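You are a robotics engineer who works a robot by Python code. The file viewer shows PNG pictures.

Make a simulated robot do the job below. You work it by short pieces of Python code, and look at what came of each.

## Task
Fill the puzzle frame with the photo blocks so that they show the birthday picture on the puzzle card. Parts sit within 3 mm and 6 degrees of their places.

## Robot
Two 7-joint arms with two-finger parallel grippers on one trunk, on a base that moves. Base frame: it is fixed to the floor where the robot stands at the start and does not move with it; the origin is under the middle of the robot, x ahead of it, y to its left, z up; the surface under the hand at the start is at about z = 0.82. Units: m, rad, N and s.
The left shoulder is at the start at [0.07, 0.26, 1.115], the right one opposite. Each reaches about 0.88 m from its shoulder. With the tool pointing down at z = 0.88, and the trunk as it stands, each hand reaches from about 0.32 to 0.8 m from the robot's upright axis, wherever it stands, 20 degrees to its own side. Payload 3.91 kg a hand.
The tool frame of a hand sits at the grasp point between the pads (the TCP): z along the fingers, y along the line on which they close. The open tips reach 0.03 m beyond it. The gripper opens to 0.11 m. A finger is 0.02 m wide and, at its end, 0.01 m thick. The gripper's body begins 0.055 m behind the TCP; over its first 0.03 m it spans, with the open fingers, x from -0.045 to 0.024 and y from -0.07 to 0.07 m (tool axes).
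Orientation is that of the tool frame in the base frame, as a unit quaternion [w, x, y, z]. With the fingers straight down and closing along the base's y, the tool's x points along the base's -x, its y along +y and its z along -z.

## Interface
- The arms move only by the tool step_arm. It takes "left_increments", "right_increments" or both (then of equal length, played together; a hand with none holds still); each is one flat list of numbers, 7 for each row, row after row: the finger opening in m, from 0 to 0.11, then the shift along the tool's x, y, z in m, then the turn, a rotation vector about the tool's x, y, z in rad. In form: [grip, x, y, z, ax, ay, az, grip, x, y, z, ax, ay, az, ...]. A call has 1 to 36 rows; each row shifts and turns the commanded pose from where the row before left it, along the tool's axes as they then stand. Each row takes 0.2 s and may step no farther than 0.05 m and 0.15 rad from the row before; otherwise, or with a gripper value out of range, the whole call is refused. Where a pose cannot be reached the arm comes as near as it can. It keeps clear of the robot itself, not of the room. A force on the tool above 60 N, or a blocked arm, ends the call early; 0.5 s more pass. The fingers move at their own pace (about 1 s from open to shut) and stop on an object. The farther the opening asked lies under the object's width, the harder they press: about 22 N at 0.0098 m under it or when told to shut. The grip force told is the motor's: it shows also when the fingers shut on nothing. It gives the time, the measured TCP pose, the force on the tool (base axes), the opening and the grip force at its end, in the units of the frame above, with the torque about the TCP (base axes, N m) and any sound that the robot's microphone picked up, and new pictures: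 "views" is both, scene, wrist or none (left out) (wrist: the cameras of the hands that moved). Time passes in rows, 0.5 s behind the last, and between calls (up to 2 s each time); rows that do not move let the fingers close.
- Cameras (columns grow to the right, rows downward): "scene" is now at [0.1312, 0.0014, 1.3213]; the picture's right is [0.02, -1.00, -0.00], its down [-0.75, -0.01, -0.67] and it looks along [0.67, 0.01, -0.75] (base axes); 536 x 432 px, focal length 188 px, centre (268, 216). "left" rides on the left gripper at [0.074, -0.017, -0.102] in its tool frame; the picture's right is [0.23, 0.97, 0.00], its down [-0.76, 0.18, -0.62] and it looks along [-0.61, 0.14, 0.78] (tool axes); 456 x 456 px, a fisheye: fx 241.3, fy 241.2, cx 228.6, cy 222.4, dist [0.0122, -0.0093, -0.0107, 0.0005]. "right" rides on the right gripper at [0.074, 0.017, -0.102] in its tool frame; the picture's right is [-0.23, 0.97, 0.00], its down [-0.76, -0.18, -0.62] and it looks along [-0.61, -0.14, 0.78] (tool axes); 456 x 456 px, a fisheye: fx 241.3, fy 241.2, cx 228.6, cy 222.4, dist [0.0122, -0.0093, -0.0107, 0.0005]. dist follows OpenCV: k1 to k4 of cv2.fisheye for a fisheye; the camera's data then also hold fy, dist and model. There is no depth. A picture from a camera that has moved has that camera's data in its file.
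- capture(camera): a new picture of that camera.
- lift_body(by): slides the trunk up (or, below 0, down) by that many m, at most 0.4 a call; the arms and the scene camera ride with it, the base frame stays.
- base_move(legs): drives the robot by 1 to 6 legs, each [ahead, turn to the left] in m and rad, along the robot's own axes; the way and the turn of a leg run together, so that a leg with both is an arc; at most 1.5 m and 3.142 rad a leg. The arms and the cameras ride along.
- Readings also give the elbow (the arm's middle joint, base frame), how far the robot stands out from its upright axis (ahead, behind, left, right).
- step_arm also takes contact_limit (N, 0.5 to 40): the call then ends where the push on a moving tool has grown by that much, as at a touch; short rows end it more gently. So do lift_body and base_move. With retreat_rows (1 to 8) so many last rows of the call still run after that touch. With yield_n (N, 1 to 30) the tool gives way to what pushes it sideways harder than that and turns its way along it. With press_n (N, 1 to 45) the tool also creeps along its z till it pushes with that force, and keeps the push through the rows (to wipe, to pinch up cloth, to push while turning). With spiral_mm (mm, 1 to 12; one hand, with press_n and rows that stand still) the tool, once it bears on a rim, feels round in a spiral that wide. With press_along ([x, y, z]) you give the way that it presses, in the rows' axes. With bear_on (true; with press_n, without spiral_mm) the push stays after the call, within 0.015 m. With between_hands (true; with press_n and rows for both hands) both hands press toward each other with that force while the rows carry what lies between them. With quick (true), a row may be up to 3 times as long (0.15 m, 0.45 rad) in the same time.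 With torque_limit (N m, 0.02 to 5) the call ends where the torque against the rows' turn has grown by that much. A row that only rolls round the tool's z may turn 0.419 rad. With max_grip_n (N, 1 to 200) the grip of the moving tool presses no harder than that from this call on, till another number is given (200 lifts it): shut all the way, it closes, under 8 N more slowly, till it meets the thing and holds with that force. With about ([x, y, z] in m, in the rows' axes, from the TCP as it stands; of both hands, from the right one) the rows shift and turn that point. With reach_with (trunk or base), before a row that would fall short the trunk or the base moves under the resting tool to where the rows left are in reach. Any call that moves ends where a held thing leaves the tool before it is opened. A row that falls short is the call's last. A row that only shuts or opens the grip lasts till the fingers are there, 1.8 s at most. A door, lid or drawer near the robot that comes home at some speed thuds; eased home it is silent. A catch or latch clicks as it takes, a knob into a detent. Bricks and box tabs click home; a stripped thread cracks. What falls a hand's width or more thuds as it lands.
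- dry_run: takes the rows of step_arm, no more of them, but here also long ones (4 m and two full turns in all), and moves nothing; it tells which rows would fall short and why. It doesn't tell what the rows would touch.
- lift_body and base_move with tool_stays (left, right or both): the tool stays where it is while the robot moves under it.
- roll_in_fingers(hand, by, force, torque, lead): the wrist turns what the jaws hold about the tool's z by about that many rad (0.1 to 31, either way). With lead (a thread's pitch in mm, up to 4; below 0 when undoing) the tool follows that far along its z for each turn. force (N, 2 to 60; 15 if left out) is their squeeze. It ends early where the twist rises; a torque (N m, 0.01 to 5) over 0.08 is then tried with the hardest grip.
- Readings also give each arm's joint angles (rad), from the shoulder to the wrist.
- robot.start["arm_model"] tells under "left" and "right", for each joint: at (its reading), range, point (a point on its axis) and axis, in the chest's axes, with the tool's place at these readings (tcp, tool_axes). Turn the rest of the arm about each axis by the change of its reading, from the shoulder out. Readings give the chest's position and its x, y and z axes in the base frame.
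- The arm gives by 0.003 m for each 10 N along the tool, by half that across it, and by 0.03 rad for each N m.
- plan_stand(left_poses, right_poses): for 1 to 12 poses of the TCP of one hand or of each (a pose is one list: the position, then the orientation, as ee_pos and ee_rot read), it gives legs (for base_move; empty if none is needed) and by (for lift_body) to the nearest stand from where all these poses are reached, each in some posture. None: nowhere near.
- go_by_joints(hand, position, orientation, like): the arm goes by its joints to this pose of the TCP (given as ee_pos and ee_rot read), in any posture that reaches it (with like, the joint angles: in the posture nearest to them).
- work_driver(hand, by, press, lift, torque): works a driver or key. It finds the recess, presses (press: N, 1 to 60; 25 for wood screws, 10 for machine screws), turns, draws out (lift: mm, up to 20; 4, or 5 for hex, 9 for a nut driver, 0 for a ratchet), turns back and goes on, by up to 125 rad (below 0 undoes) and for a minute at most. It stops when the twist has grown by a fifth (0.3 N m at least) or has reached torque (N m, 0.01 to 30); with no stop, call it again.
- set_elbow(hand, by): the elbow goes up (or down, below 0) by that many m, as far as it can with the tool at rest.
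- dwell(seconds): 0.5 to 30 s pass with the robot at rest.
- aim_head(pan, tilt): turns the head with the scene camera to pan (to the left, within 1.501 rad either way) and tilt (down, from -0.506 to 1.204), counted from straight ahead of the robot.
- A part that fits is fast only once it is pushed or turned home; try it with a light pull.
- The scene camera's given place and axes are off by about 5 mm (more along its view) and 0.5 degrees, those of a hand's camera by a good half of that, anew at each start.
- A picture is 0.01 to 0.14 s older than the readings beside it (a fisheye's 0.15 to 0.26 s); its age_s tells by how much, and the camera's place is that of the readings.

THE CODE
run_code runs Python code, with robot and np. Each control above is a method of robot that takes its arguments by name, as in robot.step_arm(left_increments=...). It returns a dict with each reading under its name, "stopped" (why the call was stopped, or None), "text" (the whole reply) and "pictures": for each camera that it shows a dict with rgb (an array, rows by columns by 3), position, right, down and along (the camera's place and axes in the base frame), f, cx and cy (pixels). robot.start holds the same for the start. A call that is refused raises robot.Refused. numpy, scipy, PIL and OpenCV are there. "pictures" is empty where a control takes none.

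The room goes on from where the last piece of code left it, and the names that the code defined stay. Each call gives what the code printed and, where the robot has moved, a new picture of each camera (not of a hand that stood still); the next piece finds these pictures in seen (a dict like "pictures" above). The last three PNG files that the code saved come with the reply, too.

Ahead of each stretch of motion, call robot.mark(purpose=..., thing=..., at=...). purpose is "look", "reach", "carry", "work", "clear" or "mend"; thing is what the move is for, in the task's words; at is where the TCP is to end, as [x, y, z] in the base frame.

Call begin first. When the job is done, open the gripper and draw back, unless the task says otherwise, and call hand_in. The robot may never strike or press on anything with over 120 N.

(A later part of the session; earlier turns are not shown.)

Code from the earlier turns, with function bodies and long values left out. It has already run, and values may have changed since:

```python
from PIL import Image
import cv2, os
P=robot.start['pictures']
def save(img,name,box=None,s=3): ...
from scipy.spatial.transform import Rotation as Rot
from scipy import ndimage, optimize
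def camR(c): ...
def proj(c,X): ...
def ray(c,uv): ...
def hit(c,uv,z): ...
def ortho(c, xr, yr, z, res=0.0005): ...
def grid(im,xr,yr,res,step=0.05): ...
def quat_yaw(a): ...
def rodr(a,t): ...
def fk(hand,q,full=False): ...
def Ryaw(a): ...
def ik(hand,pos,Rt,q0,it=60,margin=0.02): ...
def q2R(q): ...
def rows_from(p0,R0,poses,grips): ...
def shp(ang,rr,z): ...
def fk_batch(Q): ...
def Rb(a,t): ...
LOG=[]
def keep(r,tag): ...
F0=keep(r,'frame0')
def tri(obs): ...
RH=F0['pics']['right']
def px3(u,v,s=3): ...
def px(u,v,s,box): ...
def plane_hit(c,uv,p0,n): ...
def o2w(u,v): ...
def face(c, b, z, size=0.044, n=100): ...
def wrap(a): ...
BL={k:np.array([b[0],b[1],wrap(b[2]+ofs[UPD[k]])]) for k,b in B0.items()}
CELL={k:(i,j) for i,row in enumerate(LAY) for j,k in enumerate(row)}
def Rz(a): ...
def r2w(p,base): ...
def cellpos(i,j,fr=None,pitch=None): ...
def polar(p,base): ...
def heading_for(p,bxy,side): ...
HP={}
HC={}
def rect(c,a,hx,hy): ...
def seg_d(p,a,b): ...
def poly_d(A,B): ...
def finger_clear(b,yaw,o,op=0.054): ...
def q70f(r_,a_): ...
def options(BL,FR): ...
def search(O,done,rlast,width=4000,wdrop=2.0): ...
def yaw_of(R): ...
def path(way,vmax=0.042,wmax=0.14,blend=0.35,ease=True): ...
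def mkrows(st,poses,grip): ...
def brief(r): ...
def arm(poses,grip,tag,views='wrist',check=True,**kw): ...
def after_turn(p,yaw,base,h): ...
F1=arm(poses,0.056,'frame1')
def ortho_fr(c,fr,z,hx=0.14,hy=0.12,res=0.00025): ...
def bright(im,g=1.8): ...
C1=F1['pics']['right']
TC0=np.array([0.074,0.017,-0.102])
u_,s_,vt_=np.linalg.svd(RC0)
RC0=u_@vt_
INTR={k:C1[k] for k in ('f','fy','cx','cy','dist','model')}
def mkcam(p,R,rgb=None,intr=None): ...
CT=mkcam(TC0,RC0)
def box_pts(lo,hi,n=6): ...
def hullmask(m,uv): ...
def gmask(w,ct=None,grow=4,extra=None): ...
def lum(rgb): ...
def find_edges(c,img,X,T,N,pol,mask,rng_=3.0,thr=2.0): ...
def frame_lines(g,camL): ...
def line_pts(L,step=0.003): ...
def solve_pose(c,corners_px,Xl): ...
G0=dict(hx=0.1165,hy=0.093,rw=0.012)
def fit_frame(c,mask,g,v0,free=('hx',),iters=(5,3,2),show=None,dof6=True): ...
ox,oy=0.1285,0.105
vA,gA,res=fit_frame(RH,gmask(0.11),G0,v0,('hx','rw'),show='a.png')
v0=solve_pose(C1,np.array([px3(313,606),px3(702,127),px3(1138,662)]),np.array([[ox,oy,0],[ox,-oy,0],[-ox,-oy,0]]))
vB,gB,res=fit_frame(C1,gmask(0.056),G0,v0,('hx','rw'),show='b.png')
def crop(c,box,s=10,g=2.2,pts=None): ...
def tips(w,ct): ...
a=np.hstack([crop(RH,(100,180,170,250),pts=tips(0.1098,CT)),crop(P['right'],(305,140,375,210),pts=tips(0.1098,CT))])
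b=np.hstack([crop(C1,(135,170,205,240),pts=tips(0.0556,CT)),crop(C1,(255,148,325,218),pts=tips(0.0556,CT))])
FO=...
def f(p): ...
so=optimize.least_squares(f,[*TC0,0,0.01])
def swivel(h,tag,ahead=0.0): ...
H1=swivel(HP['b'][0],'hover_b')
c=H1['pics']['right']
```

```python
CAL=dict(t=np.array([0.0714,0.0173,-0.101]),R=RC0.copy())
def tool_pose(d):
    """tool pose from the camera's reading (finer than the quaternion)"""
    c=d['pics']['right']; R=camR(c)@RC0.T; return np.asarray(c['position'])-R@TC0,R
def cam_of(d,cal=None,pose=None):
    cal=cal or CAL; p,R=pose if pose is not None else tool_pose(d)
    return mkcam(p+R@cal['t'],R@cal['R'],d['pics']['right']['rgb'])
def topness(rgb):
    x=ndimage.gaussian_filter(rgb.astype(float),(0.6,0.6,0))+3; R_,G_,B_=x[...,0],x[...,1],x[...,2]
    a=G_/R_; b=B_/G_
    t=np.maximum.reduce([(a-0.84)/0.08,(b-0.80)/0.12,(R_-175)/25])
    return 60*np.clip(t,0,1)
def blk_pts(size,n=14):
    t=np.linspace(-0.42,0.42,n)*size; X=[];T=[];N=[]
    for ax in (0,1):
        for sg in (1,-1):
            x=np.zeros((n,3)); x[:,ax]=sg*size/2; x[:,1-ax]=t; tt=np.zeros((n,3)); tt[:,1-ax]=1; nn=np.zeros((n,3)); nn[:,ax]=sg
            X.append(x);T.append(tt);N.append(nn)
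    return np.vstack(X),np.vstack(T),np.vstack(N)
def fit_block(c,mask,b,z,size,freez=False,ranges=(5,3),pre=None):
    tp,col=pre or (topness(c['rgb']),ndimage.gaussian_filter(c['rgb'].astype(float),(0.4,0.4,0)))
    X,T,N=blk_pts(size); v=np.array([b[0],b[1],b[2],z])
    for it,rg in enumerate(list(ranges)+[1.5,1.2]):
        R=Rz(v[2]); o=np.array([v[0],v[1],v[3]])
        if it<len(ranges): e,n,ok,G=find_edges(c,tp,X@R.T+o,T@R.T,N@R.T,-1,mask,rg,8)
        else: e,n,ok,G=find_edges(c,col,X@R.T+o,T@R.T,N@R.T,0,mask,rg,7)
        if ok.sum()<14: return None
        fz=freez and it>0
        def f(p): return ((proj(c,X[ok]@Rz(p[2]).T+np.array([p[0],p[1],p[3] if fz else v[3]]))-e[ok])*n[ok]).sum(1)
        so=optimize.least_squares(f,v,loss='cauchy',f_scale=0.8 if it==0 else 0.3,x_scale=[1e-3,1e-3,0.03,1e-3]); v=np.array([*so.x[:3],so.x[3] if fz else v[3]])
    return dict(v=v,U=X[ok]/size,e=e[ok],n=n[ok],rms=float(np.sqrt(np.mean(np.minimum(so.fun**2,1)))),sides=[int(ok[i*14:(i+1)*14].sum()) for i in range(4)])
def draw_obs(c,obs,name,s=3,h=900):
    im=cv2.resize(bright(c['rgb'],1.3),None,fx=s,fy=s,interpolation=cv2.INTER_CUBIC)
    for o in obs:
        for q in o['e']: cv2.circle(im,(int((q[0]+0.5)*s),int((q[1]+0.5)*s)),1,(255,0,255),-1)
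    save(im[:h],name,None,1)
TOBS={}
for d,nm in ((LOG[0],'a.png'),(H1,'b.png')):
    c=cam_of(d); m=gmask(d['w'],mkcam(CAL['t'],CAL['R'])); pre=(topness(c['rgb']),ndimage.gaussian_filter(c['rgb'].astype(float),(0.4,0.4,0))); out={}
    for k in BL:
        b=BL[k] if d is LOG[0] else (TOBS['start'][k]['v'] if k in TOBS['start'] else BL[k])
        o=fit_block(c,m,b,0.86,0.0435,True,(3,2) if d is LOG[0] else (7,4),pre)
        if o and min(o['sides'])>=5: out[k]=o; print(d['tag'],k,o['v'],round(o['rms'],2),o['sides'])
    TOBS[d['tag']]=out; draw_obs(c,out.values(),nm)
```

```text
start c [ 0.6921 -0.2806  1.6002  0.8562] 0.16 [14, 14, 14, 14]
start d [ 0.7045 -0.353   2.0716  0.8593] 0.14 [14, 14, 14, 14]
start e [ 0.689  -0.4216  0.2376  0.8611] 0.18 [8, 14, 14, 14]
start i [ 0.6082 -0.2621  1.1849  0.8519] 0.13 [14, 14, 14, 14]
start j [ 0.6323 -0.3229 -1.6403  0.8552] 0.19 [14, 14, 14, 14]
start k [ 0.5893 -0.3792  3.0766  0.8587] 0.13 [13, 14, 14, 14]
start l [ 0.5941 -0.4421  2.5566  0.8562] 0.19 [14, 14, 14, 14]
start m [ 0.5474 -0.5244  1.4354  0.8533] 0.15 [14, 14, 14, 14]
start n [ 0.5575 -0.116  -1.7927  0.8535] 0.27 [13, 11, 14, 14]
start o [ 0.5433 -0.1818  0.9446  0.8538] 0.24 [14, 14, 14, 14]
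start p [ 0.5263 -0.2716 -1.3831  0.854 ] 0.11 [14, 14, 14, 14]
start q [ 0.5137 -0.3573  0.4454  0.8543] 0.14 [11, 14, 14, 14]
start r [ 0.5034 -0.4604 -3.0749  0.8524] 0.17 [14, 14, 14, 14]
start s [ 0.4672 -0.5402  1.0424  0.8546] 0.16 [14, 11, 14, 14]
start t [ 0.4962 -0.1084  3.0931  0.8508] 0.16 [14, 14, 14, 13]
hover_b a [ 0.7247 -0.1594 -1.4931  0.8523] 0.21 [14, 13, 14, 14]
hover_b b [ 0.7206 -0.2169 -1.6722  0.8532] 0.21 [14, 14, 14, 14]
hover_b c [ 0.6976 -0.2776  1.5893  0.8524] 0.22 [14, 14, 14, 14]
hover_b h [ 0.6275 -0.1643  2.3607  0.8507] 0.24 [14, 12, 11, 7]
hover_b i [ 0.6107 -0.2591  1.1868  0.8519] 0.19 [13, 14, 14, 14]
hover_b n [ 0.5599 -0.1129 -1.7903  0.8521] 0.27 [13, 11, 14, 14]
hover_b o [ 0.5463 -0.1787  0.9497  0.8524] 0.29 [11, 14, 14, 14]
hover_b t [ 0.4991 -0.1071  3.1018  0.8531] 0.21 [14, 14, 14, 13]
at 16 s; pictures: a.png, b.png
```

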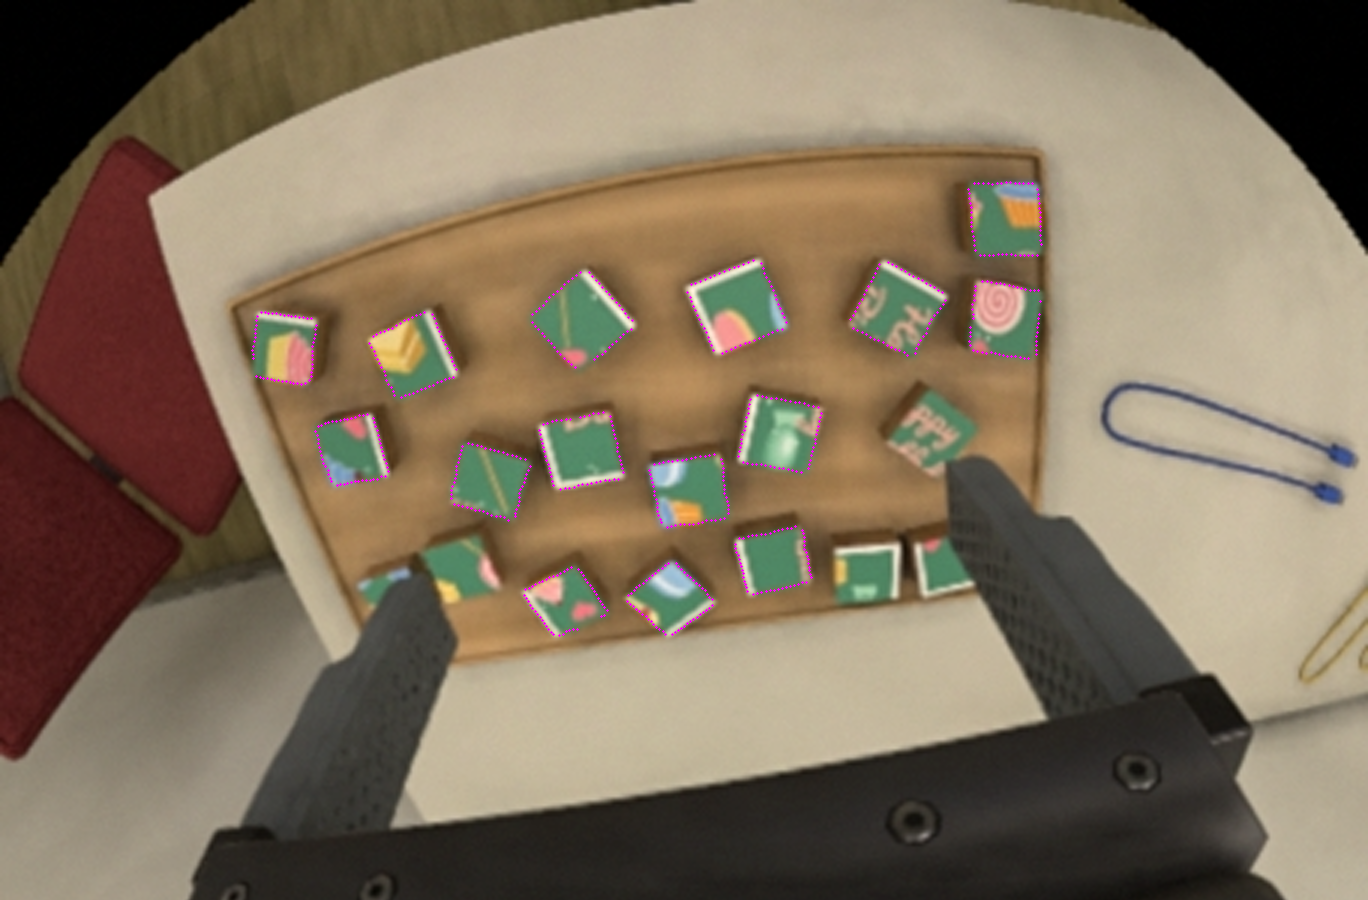

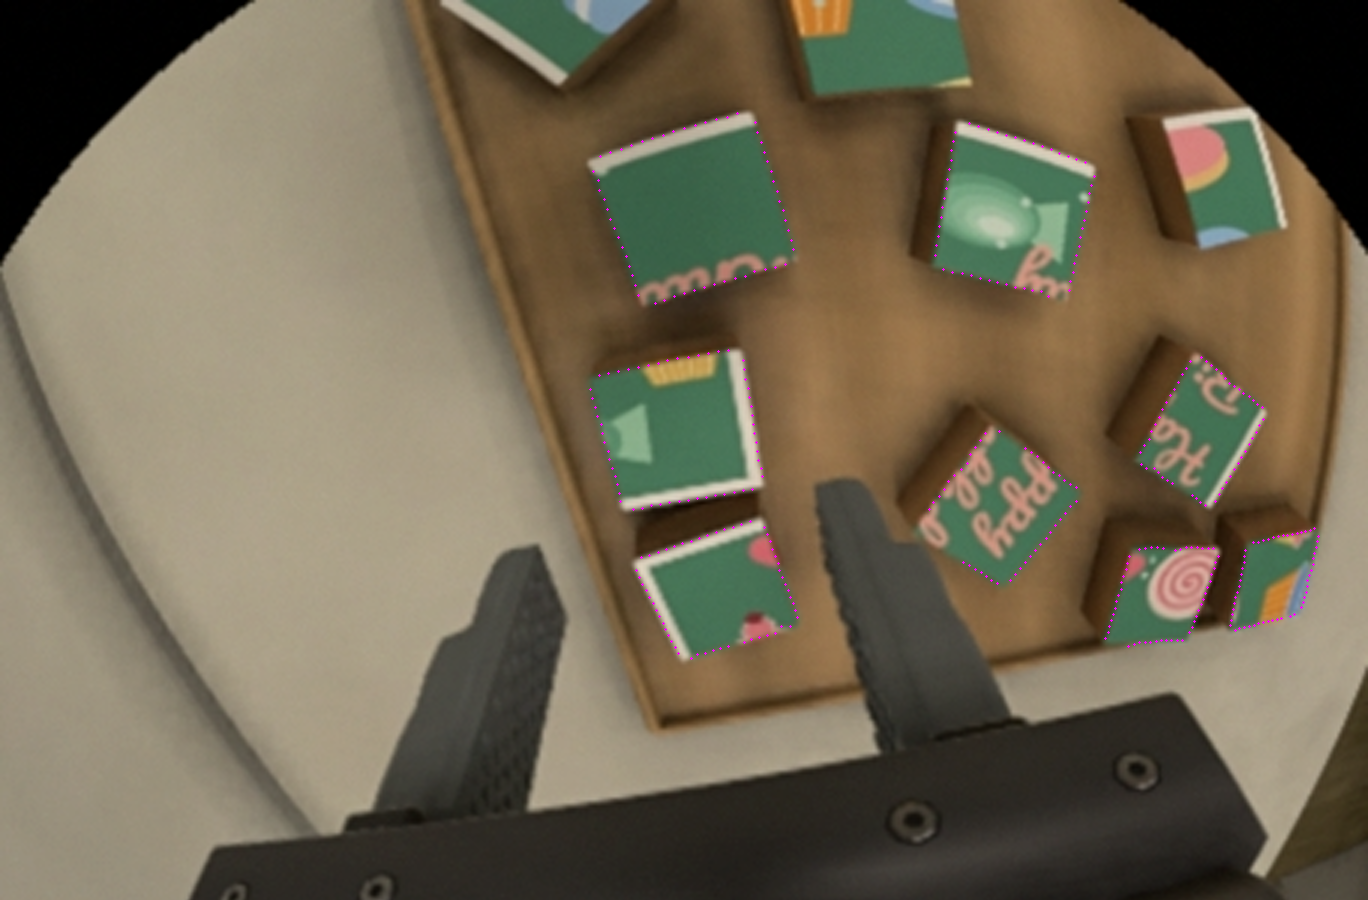

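```python
def frame_obs(c,mask,g,v,rg=2.0,skip=('outer_top',)):
    img=lum(c['rgb']); R=Rot.from_rotvec(v[3:]).as_matrix(); camL=R.T@(c['position']-v[:3]); out=[]
    for L in frame_lines(g,camL):
        if L[0] in skip: continue
        X,T,N=line_pts(L); e,n,ok,G=find_edges(c,img,X@R.T+v[:3],T@R.T,N@R.T,L[6],mask,rg,3.0)
        for x,a,b in zip(X[ok],e[ok],n[ok]): out.append([L[1],L[5],L[0][0]=='o',x[1-L[1]],*a,*b])
    return np.array(out,float)
def frame_X(ob,g):
    ax=ob[:,0]==0; c0=ob[:,1]*(np.where(ax,g['hx'],g['hy'])+ob[:,2]*g['rw'])
    return np.column_stack([np.where(ax,c0,ob[:,3]),np.where(ax,ob[:,3],c0),np.zeros(len(ob))])
VIEWS=[dict(d=F0,fo=frame_obs(RH,gmask(0.11),gA,vA),stand=1),dict(d=F1,fo=frame_obs(C1,gmask(0.056),gB,vB),stand=1),
       dict(d=LOG[0],bo=TOBS['start'],stand=0),dict(d=H1,bo=TOBS['hover_b'],stand=2)]
GEO=dict(hx=0.1161,hy=0.093,rw=0.0116,size=0.0435,zb=0.852,zf=0.848); FRV=np.array([0.565,0.4945,-0.0834])
def bundle(VIEWS,sp=0.0006,sr=0.0007,sbase=0.0005,verbose=True):
    bk=sorted({k for v in VIEWS for k in v.get('bo',{})}); nv=len(VIEWS); stands=sorted({v['stand'] for v in VIEWS})
    b0=[next(v['bo'][k]['v'][:3] for v in VIEWS if k in v.get('bo',{})) for k in bk]
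    gk=list(GEO); x0=np.concatenate([CAL['t'],Rot.from_matrix(CAL['R']@RC0.T).as_rotvec(),[GEO[k] for k in gk],FRV,[0.0008,0.0096],np.zeros(6*nv),np.zeros(3*len(stands)),np.ravel(b0)])
    TP=[tool_pose(v['d']) for v in VIEWS]
    def unpack(x):
        cal=dict(t=x[:3],R=Rot.from_rotvec(x[3:6]).as_matrix()@RC0); g=dict(zip(gk,x[6:12])); o=17+6*nv; o2=o+3*len(stands)
        return cal,g,x[12:15],x[15:17],x[17:o].reshape(-1,6),x[o:o2].reshape(-1,3),dict(zip(bk,x[o2:].reshape(-1,3)))
    def f(x):
        cal,g,fr,fg,dv,ds,bl=unpack(x); out=[]
        for v,(p,R),e6 in zip(VIEWS,TP,dv):
            s3=ds[stands.index(v['stand'])]; c0=np.array([0.04,0.035,0]); Rs=Rz(s3[2])
            c=cam_of(v['d'],cal,(Rs@(p-c0)+c0+e6[:3]+np.array([s3[0],s3[1],0]),Rs@Rot.from_rotvec(e6[3:]).as_matrix()@R))
            if 'fo' in v:
                ob=v['fo']; out.append(((proj(c,frame_X(ob,g)@Rz(fr[2]).T+np.array([fr[0],fr[1],g['zf']]))-ob[:,4:6])*ob[:,6:8]).sum(1)/0.5)
            for k,o in v.get('bo',{}).items():
                b=bl[k]; out.append(((proj(c,(o['U']*g['size'])@Rz(b[2]).T+np.array([b[0],b[1],g['zb']]))-o['e'])*o['n']).sum(1)/0.5)
        ct=mkcam(cal['t'],cal['R'])
        out+=[(proj(ct,np.array([sx*fg[1],sy*(w/2+fg[0]),0.03]))-uv)/0.6 for w,sy,sx,uv in FO]
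        out+=[(x[:3]-TC0)/0.004,x[3:6]/0.006,(dv[:,:3]/sp).ravel(),(dv[:,3:]/sr).ravel(),(ds/np.array([sbase,sbase,sbase])).ravel()]
        return np.concatenate(out)
    so=optimize.least_squares(f,x0,loss='soft_l1',f_scale=2.0,x_scale=0.001,max_nfev=30)
    cal,g,fr,fg,dv,ds,bl=unpack(so.x); sd=np.sqrt(np.diag(np.linalg.inv(so.jac.T@so.jac)))
    if verbose:
        print('cost',so.cost,'cal',so.x[:6],'+-',sd[:6]*1000); print({k:round(v,5) for k,v in g.items()},sd[6:12]*1000); print('frame',fr,'fingers',fg); print(dv*1000); print(ds*1000)
    return cal,g,fr,bl,dv
_=bundle(VIEWS); _2=bundle(VIEWS,sbase=0.004)
```

```text
cost 156.30918915856034 cal [ 0.0715  0.0175 -0.1011 -0.0017 -0.0004  0.0043] +- [0.6776 0.3411 1.1288 0.9448 1.3167 2.6175]
{'hx': np.float64(0.11712), 'hy': np.float64(0.09347), 'rw': np.float64(0.0118), 'size': np.float64(0.04369), 'zb': np.float64(0.85149), 'zf': np.float64(0.84595)} [0.3913 0.3191 0.0652 0.1633 1.4741 1.3818]
frame [ 0.5635  0.4968 -0.0878] fingers [0.0008 0.0096]
[[ 0.551   0.1317  0.7411  0.0911 -0.368   0.1445]
 [-0.551  -0.1317 -0.7411 -0.254   0.2314 -0.0807]
 [ 0.2876  0.6741  0.3158  0.4515 -0.1306  0.599 ]
 [-0.2876 -0.6741 -0.3158 -0.3373 -0.5208 -0.4461]]
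[[ 0.198   0.4471  0.6463]
 [ 0.     -0.     -0.    ]
 [-0.198  -0.4471 -0.6462]]
cost 150.23184783526742 cal [ 0.0707  0.0174 -0.0999 -0.0017 -0.0001  0.0064] +- [0.7525 0.3424 1.2799 0.9658 1.3597 2.8461]
{'hx': np.float64(0.11692), 'hy': np.float64(0.09331), 'rw': np.float64(0.01178), 'size': np.float64(0.04354), 'zb': np.float64(0.85124), 'zf': np.float64(0.84517)} [0.3869 0.3146 0.0652 0.1964 1.8572 1.3654]
frame [ 0.5634  0.4972 -0.0898] fingers [0.0004 0.0094]
[[ 0.4601  0.2811  0.5713  0.1641 -0.3023  0.1621]
 [-0.4601 -0.2811 -0.5713 -0.2691  0.2468 -0.0629]
 [ 0.0081  0.0259  0.0085  0.2903  0.1091  0.031 ]
 [-0.0081 -0.0259 -0.0085 -0.1428 -0.4818 -0.025 ]]
[[ 0.3602  1.1619  1.7277]
 [ 0.      0.     -0.0005]
 [-0.3602 -1.1619 -1.7277]]
at 16 s; pictures: none, as the robot has not moved
```

```python
cal,g,fr,bl,dv=_2; CAL.update(cal); GEO.update(g); FRV=fr.copy()
def sample(c,X):
    uv=proj(c,X); return np.stack([ndimage.map_coordinates(c['rgb'][...,k].astype(float),[uv[...,1],uv[...,0]],order=3,mode='nearest') for k in range(3)],-1)
def plot(curves,name,size=(1400,700),yr=None,xt=None):
    im=np.full((size[1],size[0],3),255,np.uint8); xs=np.concatenate([c[0] for c in curves]); ys=np.concatenate([c[1] for c in curves]); y0,y1=yr or (ys.min(),ys.max())
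    fx=lambda x:(40+(x-xs.min())/(xs.max()-xs.min())*(size[0]-60)); fy=lambda y:(size[1]-30-(y-y0)/(y1-y0)*(size[1]-50))
    for t in np.arange(np.ceil(xs.min()/xt)*xt,xs.max(),xt): cv2.line(im,(int(fx(t)),0),(int(fx(t)),size[1]-25),(225,225,225),1); cv2.putText(im,'%g'%round(t,3),(int(fx(t))-8,size[1]-10),0,0.4,(0,0,0))
    cols=[(255,0,0),(0,150,0),(0,0,255),(200,120,0),(150,0,150),(0,150,150),(0,0,0),(120,120,120)]
    for i,c in enumerate(curves): cv2.polylines(im,[np.column_stack([fx(c[0]),fy(c[1])]).astype(np.int32)],False,cols[i%8],1,cv2.LINE_AA)
    save(im,name,None,1)
p,R=tool_pose(F1); c=cam_of(F1,CAL,(p+dv[1,:3],Rot.from_rotvec(dv[1,3:]).as_matrix()@R))
def L2W(X,fr=None,z=None):
    fr=FRV if fr is None else fr
    return np.asarray(X)@Rz(fr[2]).T+np.array([fr[0],fr[1],GEO['zf'] if z is None else z])
print('cam local',Rz(-FRV[2])@(c['position']-L2W([0,0,0])))
pp=0.0472; cur=[]
t=np.arange(-0.012,0.012,0.0001)
for x0,yr_ in ((1.5*pp,(-0.085,-0.055)),(0.5*pp,(-0.035,-0.01)),(-0.5*pp,(-0.012,-0.004)),(-1.5*pp,(-0.088,-0.065)),(-GEO['hx'],(-0.088,-0.065))):
    ys=np.linspace(*yr_,40); X=np.stack(np.broadcast_arrays((x0+t)[:,None],ys[None,:],0.),-1); cur.append((t*1000,sample(c,L2W(X))[...,0].mean(1)))
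plot(cur,'a.png',(1400,500),xt=1)
cur=[]
for y0,xr_ in ((-pp,(0.08,0.11)),(-pp,(0.035,0.06)),(0,(0.08,0.11)),(0,(-0.015,0.015)),(pp,(0.09,0.11)),(pp,(-0.015,0.015)),(GEO['hy'],(0.085,0.11))):
    xs=np.linspace(*xr_,40); X=np.stack(np.broadcast_arrays(xs[None,:],(y0+t)[:,None],0.),-1); cur.append((t*1000,sample(c,L2W(X))[...,0].mean(1)))
plot(cur,'b.png',(1400,500),xt=1)
c=cam_of(H1); cur=[]
for k in 'ihonb':
    o=fit_block(c,gmask(0.056),TOBS['hover_b'][k]['v'],GEO['zb'],GEO['size'],False,(2,)); b=o['v']; cl=Rz(-b[2])@(c['position']-np.array([b[0],b[1],GEO['zb']])); ax=int(np.argmax(np.abs(cl[:2])))
    zz=np.arange(-0.035,0.004,0.0002); X=np.zeros((len(zz),15,3)); X[...,ax]=np.sign(cl[ax])*GEO['size']/2; X[...,1-ax]=np.linspace(-0.012,0.012,15); X[...,2]=zz[:,None]
    cur.append((zz*1000,sample(c,X@Rz(b[2]).T+np.array([b[0],b[1],GEO['zb']]))[...,0].mean(1))); print(k,b,cl)
plot(cur,'c.png',(1400,500),xt=1)
```

```text
cam local [ 0.1204 -0.0907  0.2071]
i [ 0.6106 -0.2578  1.1796  0.8512] [ 0.0079 -0.0903  0.2007]
h [ 0.6284 -0.1641  2.3492  0.8512] [-0.1343  0.0359  0.2007]
o [ 0.5463 -0.1767  0.9431  0.8512] [ 0.001  -0.1856  0.2007]
n [ 0.5605 -0.1112 -1.7967  0.8512] [0.1388 0.172  0.2007]
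b [ 0.7207 -0.216  -1.6785  0.8512] [ 0.0711 -0.0161  0.2007]
at 16 s; pictures: a.png, b.png, c.png
```

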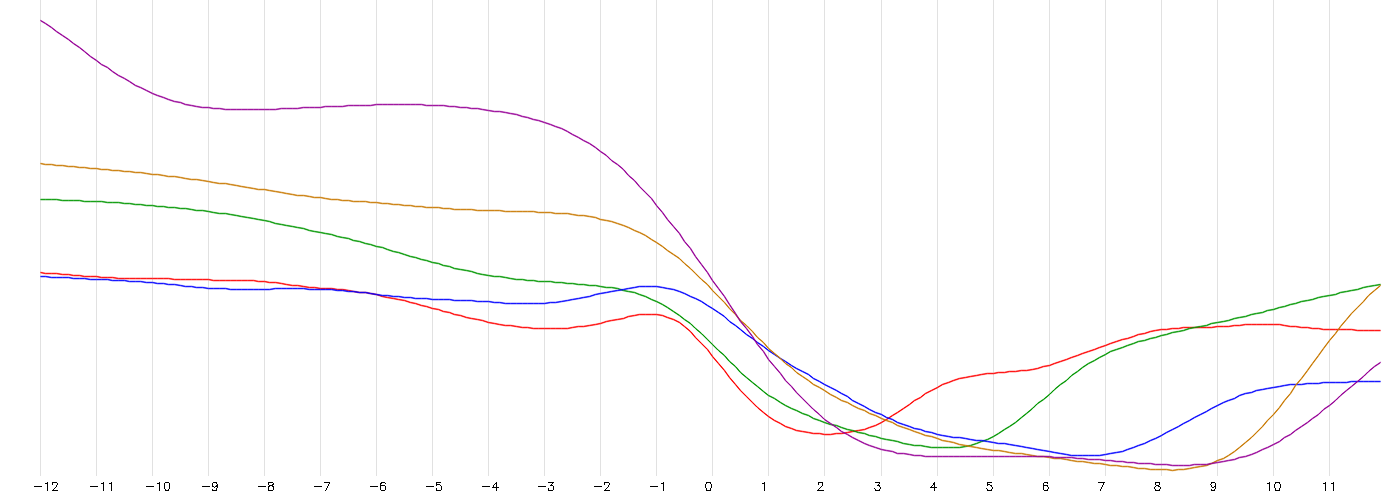

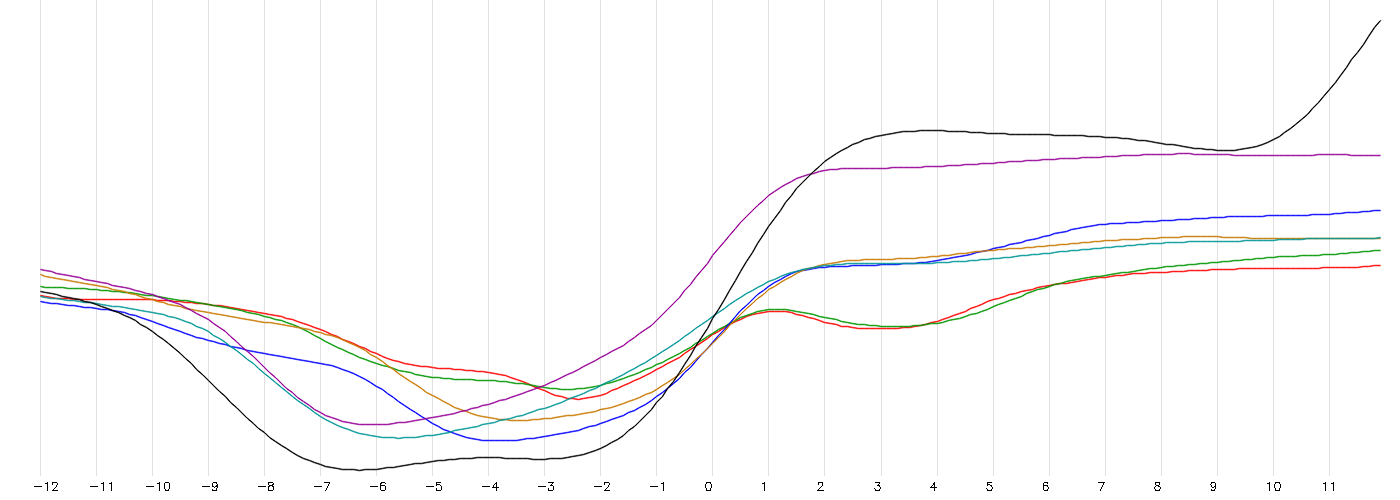

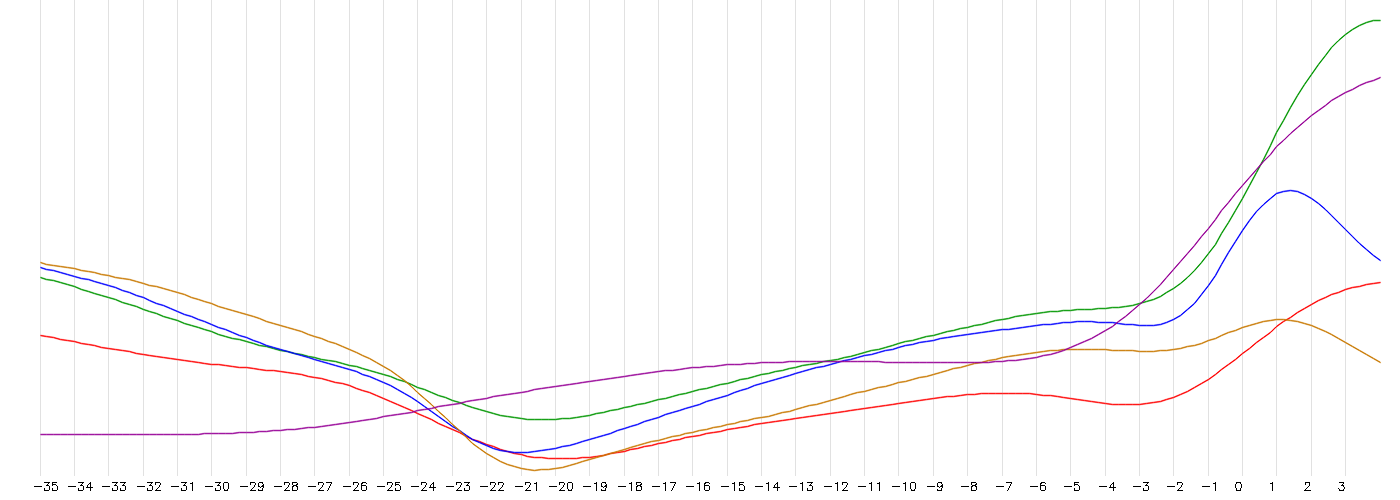

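```python
def keep(r,tag):
    d=dict(tag=tag,p=np.array(r['right_ee_pos']),R=q2R(r['right_ee_rot']),q=np.array(r['right_joint angles']),base=np.array(r['robot x, y, heading']),chest=np.array(r['chest position']),w=r['right_grip_width'],pics=r['pictures'],r=r)
    d['pe']=d['p'].copy()
    if 'right' in d['pics']: d['p'],d['R']=tool_pose(d)
    LOG.append(d); return d
H1['pe']=H1['p']; H1['p'],H1['R']=tool_pose(H1)
def ctool(): return mkcam(CAL['t'],CAL['R'])
def see_block(d,k,b0=None):
    c=cam_of(d); o=fit_block(c,gmask(d['w'],ctool()),BL[k] if b0 is None else b0,GEO['zb'],GEO['size'],True,(7,4)); return o
for k,b in bl.items(): BL[k]=np.array([b[0],b[1],wrap(b[2])])
o=see_block(H1,'b'); print(o['v'],o['rms'],o['sides'],H1['p'])
def pick_poses(st,v,kk,depth):
    y0=yaw_of(st['R']); yp=y0+wrap(v[2]+kk*np.pi/2-y0); zt=v[3]+0.03
    top=np.array([v[0],v[1],zt+0.014,yp]); bot=np.array([v[0],v[1],zt-depth,yp])
    a=path([np.append(st['p'],y0),top],vmax=0.03)
    return np.vstack([a,top+(bot-top)*0.5,top+(bot-top)*0.85,bot])
ps=pick_poses(H1,o['v'],2,0.009); print(ps)
G1=arm(np.vstack([ps,ps[-1]]),[0.056]*len(ps)+[0.033],'grip_b')
print(G1['p'],np.degrees(yaw_of(G1['R'])),G1['R'][:,2])
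save(bright(G1['pics']['right']['rgb'],1.4),'r.png',(90,60,370,290),5)
```

```text
[ 0.7207 -0.2162 -1.679   0.8518] 0.21076949664543895 [14, 14, 14, 14] [ 0.7192 -0.2154  0.9522]
[[ 0.7196 -0.2156  0.9381  1.4947]
 [ 0.7203 -0.216   0.9099  1.4733]
 [ 0.7207 -0.2162  0.8958  1.4626]
 [ 0.7207 -0.2162  0.8843  1.4626]
 [ 0.7207 -0.2162  0.8763  1.4626]
 [ 0.7207 -0.2162  0.8728  1.4626]]
t 18.6 stopped None p [0.719, -0.2186, 0.8722] yaw 83.68 F [-0.5, 1.6, 1.7] w 0.0428 22.2 q [1.735, 0.955, -2.171, 1.445, -1.121, 0.155, 1.019] base [0.0423, 0.0359, 0.418] chest z 1.2141
    right joints allow a turn about the tool's z of : [2.094, -4.014]
[ 0.7211 -0.2176  0.8725] 83.80929179877212 [-0.0062  0.0014 -1.    ]
at 19 s; pictures: scene, right, r.png
```

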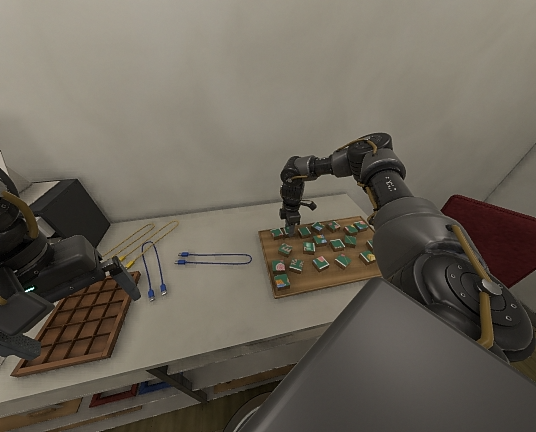

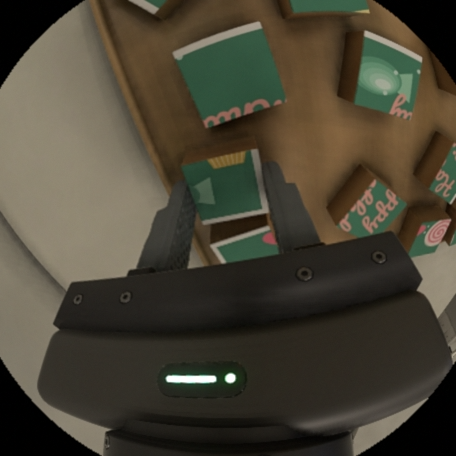

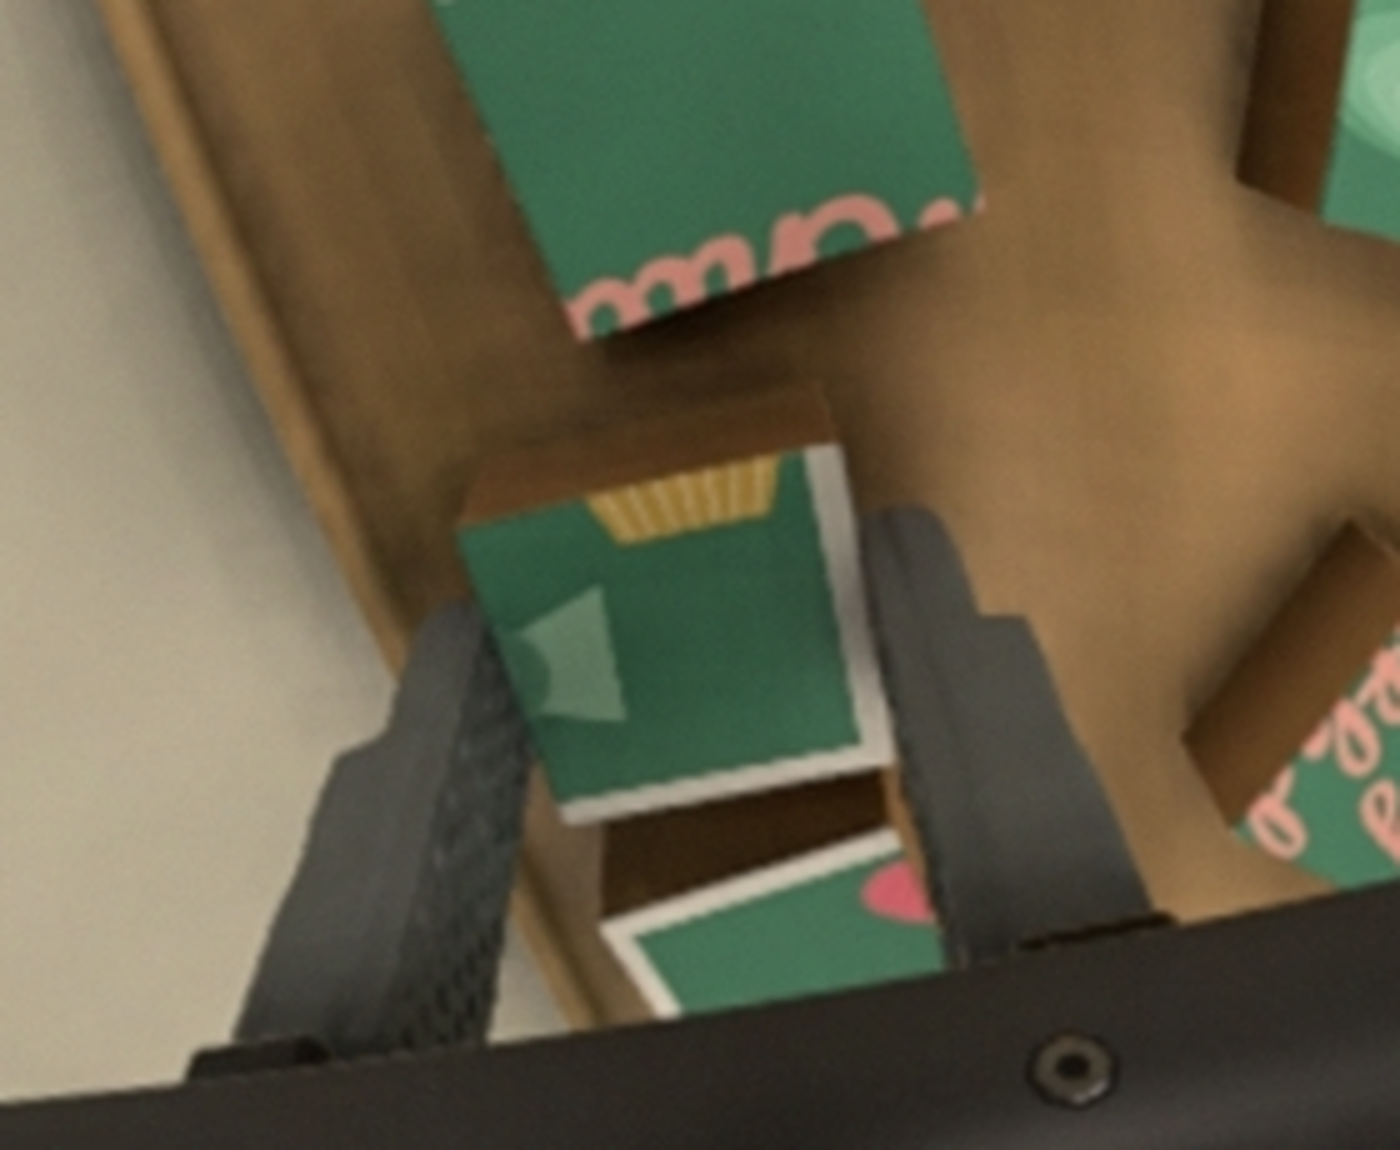

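```python
FL=np.diag([-1.,1,-1])
def hand_cam(d): return mkcam(FL@CAL['t'],FL@CAL['R'],d['pics']['right']['rgb'])
def nomask():
    m=np.zeros((456,456),np.uint8); cv2.fillPoly(m,[np.array([(0,330),(50,322),(70,281),(200,264),(392,228),(420,235),(456,290),(456,456),(0,456)])],1); return m>0
def in_hand(d,depth=0.009,v0=None):
    c=hand_cam(d); v0=[0,0,0,-0.03+depth] if v0 is None else v0
    m=gmask(d['w']+0.012,ctool(),0)
    o=fit_block(c,m,v0[:3],v0[3],GEO['size'],True,(7,3))
    def f(p): return ((proj(c,(o['U']*GEO['size'])@Rot.from_rotvec(p[3:]).as_matrix().T+p[:3])-o['e'])*o['n']).sum(1)
    v=o['v']; so=optimize.least_squares(f,[v[0],v[1],v[3],0,0,v[2]],loss='cauchy',f_scale=0.3,x_scale=1e-3); o['v6']=so.x
    return o
o=in_hand(G1); print(o['v'],o['v6'],o['rms'],o['sides'])
c=hand_cam(G1); save(crop(c,(170,130,285,235),8,1.6,o['e']),'h.png',None,1)
PITCH=0.0472; ZH=0.93
def place_target(k,kk,hv,fr=None):
    fr=FRV if fr is None else fr
    yaw=fr[2]+kk*np.pi/2-hv[2]; xy=cellpos(*CELL[k],fr,PITCH)-Rz(yaw)[:2,:2]@hv[:2]; return xy,yaw
def q7_after(st,tgt,base):
    r0,a0=polar(st['p'],st['base']); r1,a1=polar(tgt,base)
    return st['q'][6]+q70f(r1,a1)-q70f(r0,a0)-(tgt[3]-yaw_of(st['R']))
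def transit(st,p,yaw,h,zc):
    base=np.array([*st['chest'][:2],st['base'][2]]); tgt=after_turn(p,yaw,base,h); y0=yaw_of(st['R']); tgt[3]=y0+wrap(tgt[3]-y0)
    q7=q7_after(st,tgt,base)
    if q7>np.pi: tgt[3]+=2*np.pi
    if q7<-np.pi: tgt[3]-=2*np.pi
    return path([np.append(st['p'],y0),[*st['p'][:2],zc,y0],tgt])
xy,yaw=place_target('b',2,o['v']); HC['b']=heading_for(xy,G1['chest'][:2],1); print(xy,yaw,HC['b'])
ps=transit(G1,[*xy,ZH],yaw,HC['b'][0],0.925); print(ps)
robot.mark(purpose='carry',thing='photo block for row 5, column 4',at=[float(xy[0]),float(xy[1]),0.879])
T1=arm(ps,0.033,'lift_b')
o2=in_hand(T1); print(o2['v'],o2['v6'],o2['rms'],o2['sides'])
V1=swivel(HC['b'][0],'over_b')
o3=in_hand(V1); print(o3['v'],o3['v6'],o3['rms'],o3['sides'])
save(bright(V1['pics']['right']['rgb'],1.4),'r.png',None,3)
```

```text
[-0.0003 -0.0001 -0.0003 -0.022 ] [ 0.0002 -0.0002 -0.023  -0.0087 -0.0233  0.002 ] 0.37338430638031733 [14, 14, 14, 12]
[0.4628 0.4351] 3.052091137700202 (np.float64(1.0995574287564276), np.float64(0.4834551604698367), np.float64(8.011011033531508))
[[ 0.7211 -0.2176  0.8923  1.4627]
 [ 0.7157 -0.2016  0.9228  1.5117]
 [ 0.7032 -0.1642  0.9259  1.6256]
 [ 0.6907 -0.1265  0.9265  1.7402]
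 [ 0.6781 -0.0889  0.9272  1.8548]
 [ 0.6656 -0.0513  0.9278  1.9694]
 [ 0.653  -0.0137  0.9284  2.084 ]
 [ 0.6405  0.0239  0.9291  2.1986]
 [ 0.628   0.0615  0.9297  2.3132]
 [ 0.6217  0.0803  0.93    2.3705]]
t 21.1 stopped None p [0.6182, 0.0799, 0.9289] yaw 135.69 F [-0.4, -0.6, -0.7] w 0.0428 22.3 q [1.789, 0.387, -2.032, 1.665, -1.18, 0.162, 0.881] base [0.0423, 0.0358, 0.418] chest z 1.2137
    right joints allow a turn about the tool's z of : [2.094, -4.014]
Traceback (most recent call last):
  File "code24", line 32, in <module>
    o2=in_hand(T1); print(o2['v'],o2['v6'],o2['rms'],o2['sides'])
  File "code24", line 11, in in_hand
    v=o['v']; so=optimize.least_squares(f,[v[0],v[1],v[3],0,0,v[2]],loss='cauchy',f_scale=0.3,x_scale=1e-3); o['v6']=so.x
      ~^^^^^
TypeError: 'NoneType' object is not subscriptable
at 21 s; pictures: scene, right, h.png
```

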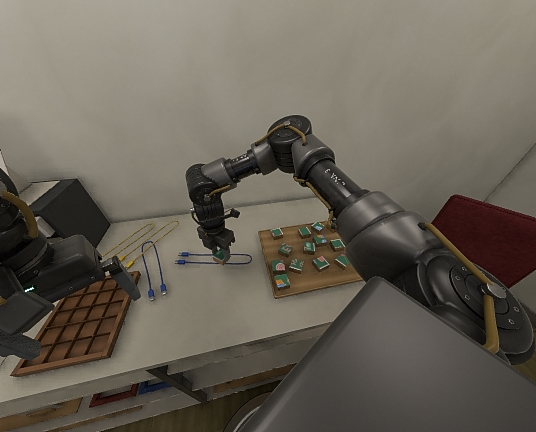

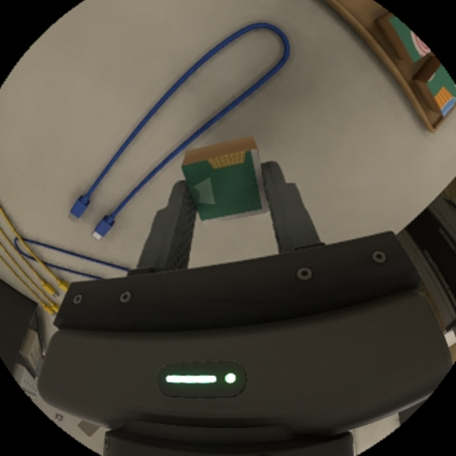

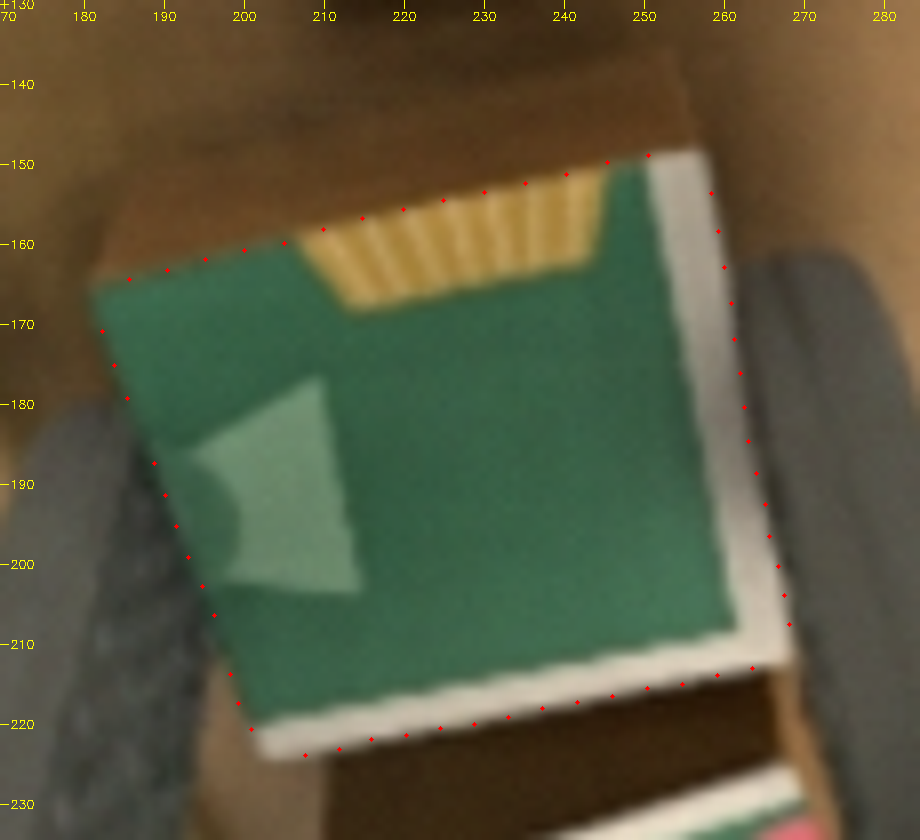

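```python
def slip(d0,d1,hv):
    """shift of the held block's face between two pictures, in the hand frame (m, rad)"""
    a=face(hand_cam(d0),hv,hv[3],0.05,125).astype(np.float32); b=face(hand_cam(d1),hv,hv[3],0.05,125).astype(np.float32)
    def ft(x):
        x=np.log(x+8); y=x[...,0]-x[...,1]*0.8; return (y-ndimage.gaussian_filter(y,8)).astype(np.float32)
    m=np.zeros((125,125),np.uint8); m[6:-12,13:-13]=1; m[110:120,13:-13]=1; m[:12]=0
    try:
        cc,Wm=cv2.findTransformECC(ft(a),ft(b),np.eye(2,3,dtype=np.float32),cv2.MOTION_EUCLIDEAN,(3,60,1e-5),m,3)
    except Exception as e: return None
    ctr=np.array([62,62,1.]); sh=Wm@ctr-ctr[:2]
    return np.array([-sh[1]*0.0004,-sh[0]*0.0004,-np.arctan2(Wm[1,0],Wm[0,0]),cc])
def in_hand2(d,v0):
    c=hand_cam(d); return fit_block(c,gmask(d['w']+0.012,ctool(),0),v0[:3],v0[3],GEO['size'],False,(),None)
HV=o['v'].copy(); print(slip(G1,T1,HV),in_hand2(T1,HV)['v'],HV)
V1=swivel(HC['b'][0],'over_b')
print(slip(G1,V1,HV),in_hand2(V1,HV)['v'])
save(bright(V1['pics']['right']['rgb'],1.4),'r.png',None,3)
```

```text
[0.0001 0.     0.0007 0.9873] [-0.0004 -0.0001  0.009  -0.022 ] [-0.0003 -0.0001 -0.0003 -0.022 ]
t 23.6 stopped None p [0.4634, 0.432, 0.9285] yaw 174.96 F [-0.6, 0.2, -0.5] w 0.0428 21.5 q [1.789, 0.391, -2.032, 1.662, -1.178, 0.164, 0.869] base [0.0432, 0.03, 1.09] chest z 1.2137
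[ 0.     -0.     -0.0004  0.9864] [-0.0003 -0.0001  0.0043 -0.022 ]
at 24 s; pictures: scene, right, left, r.png
```

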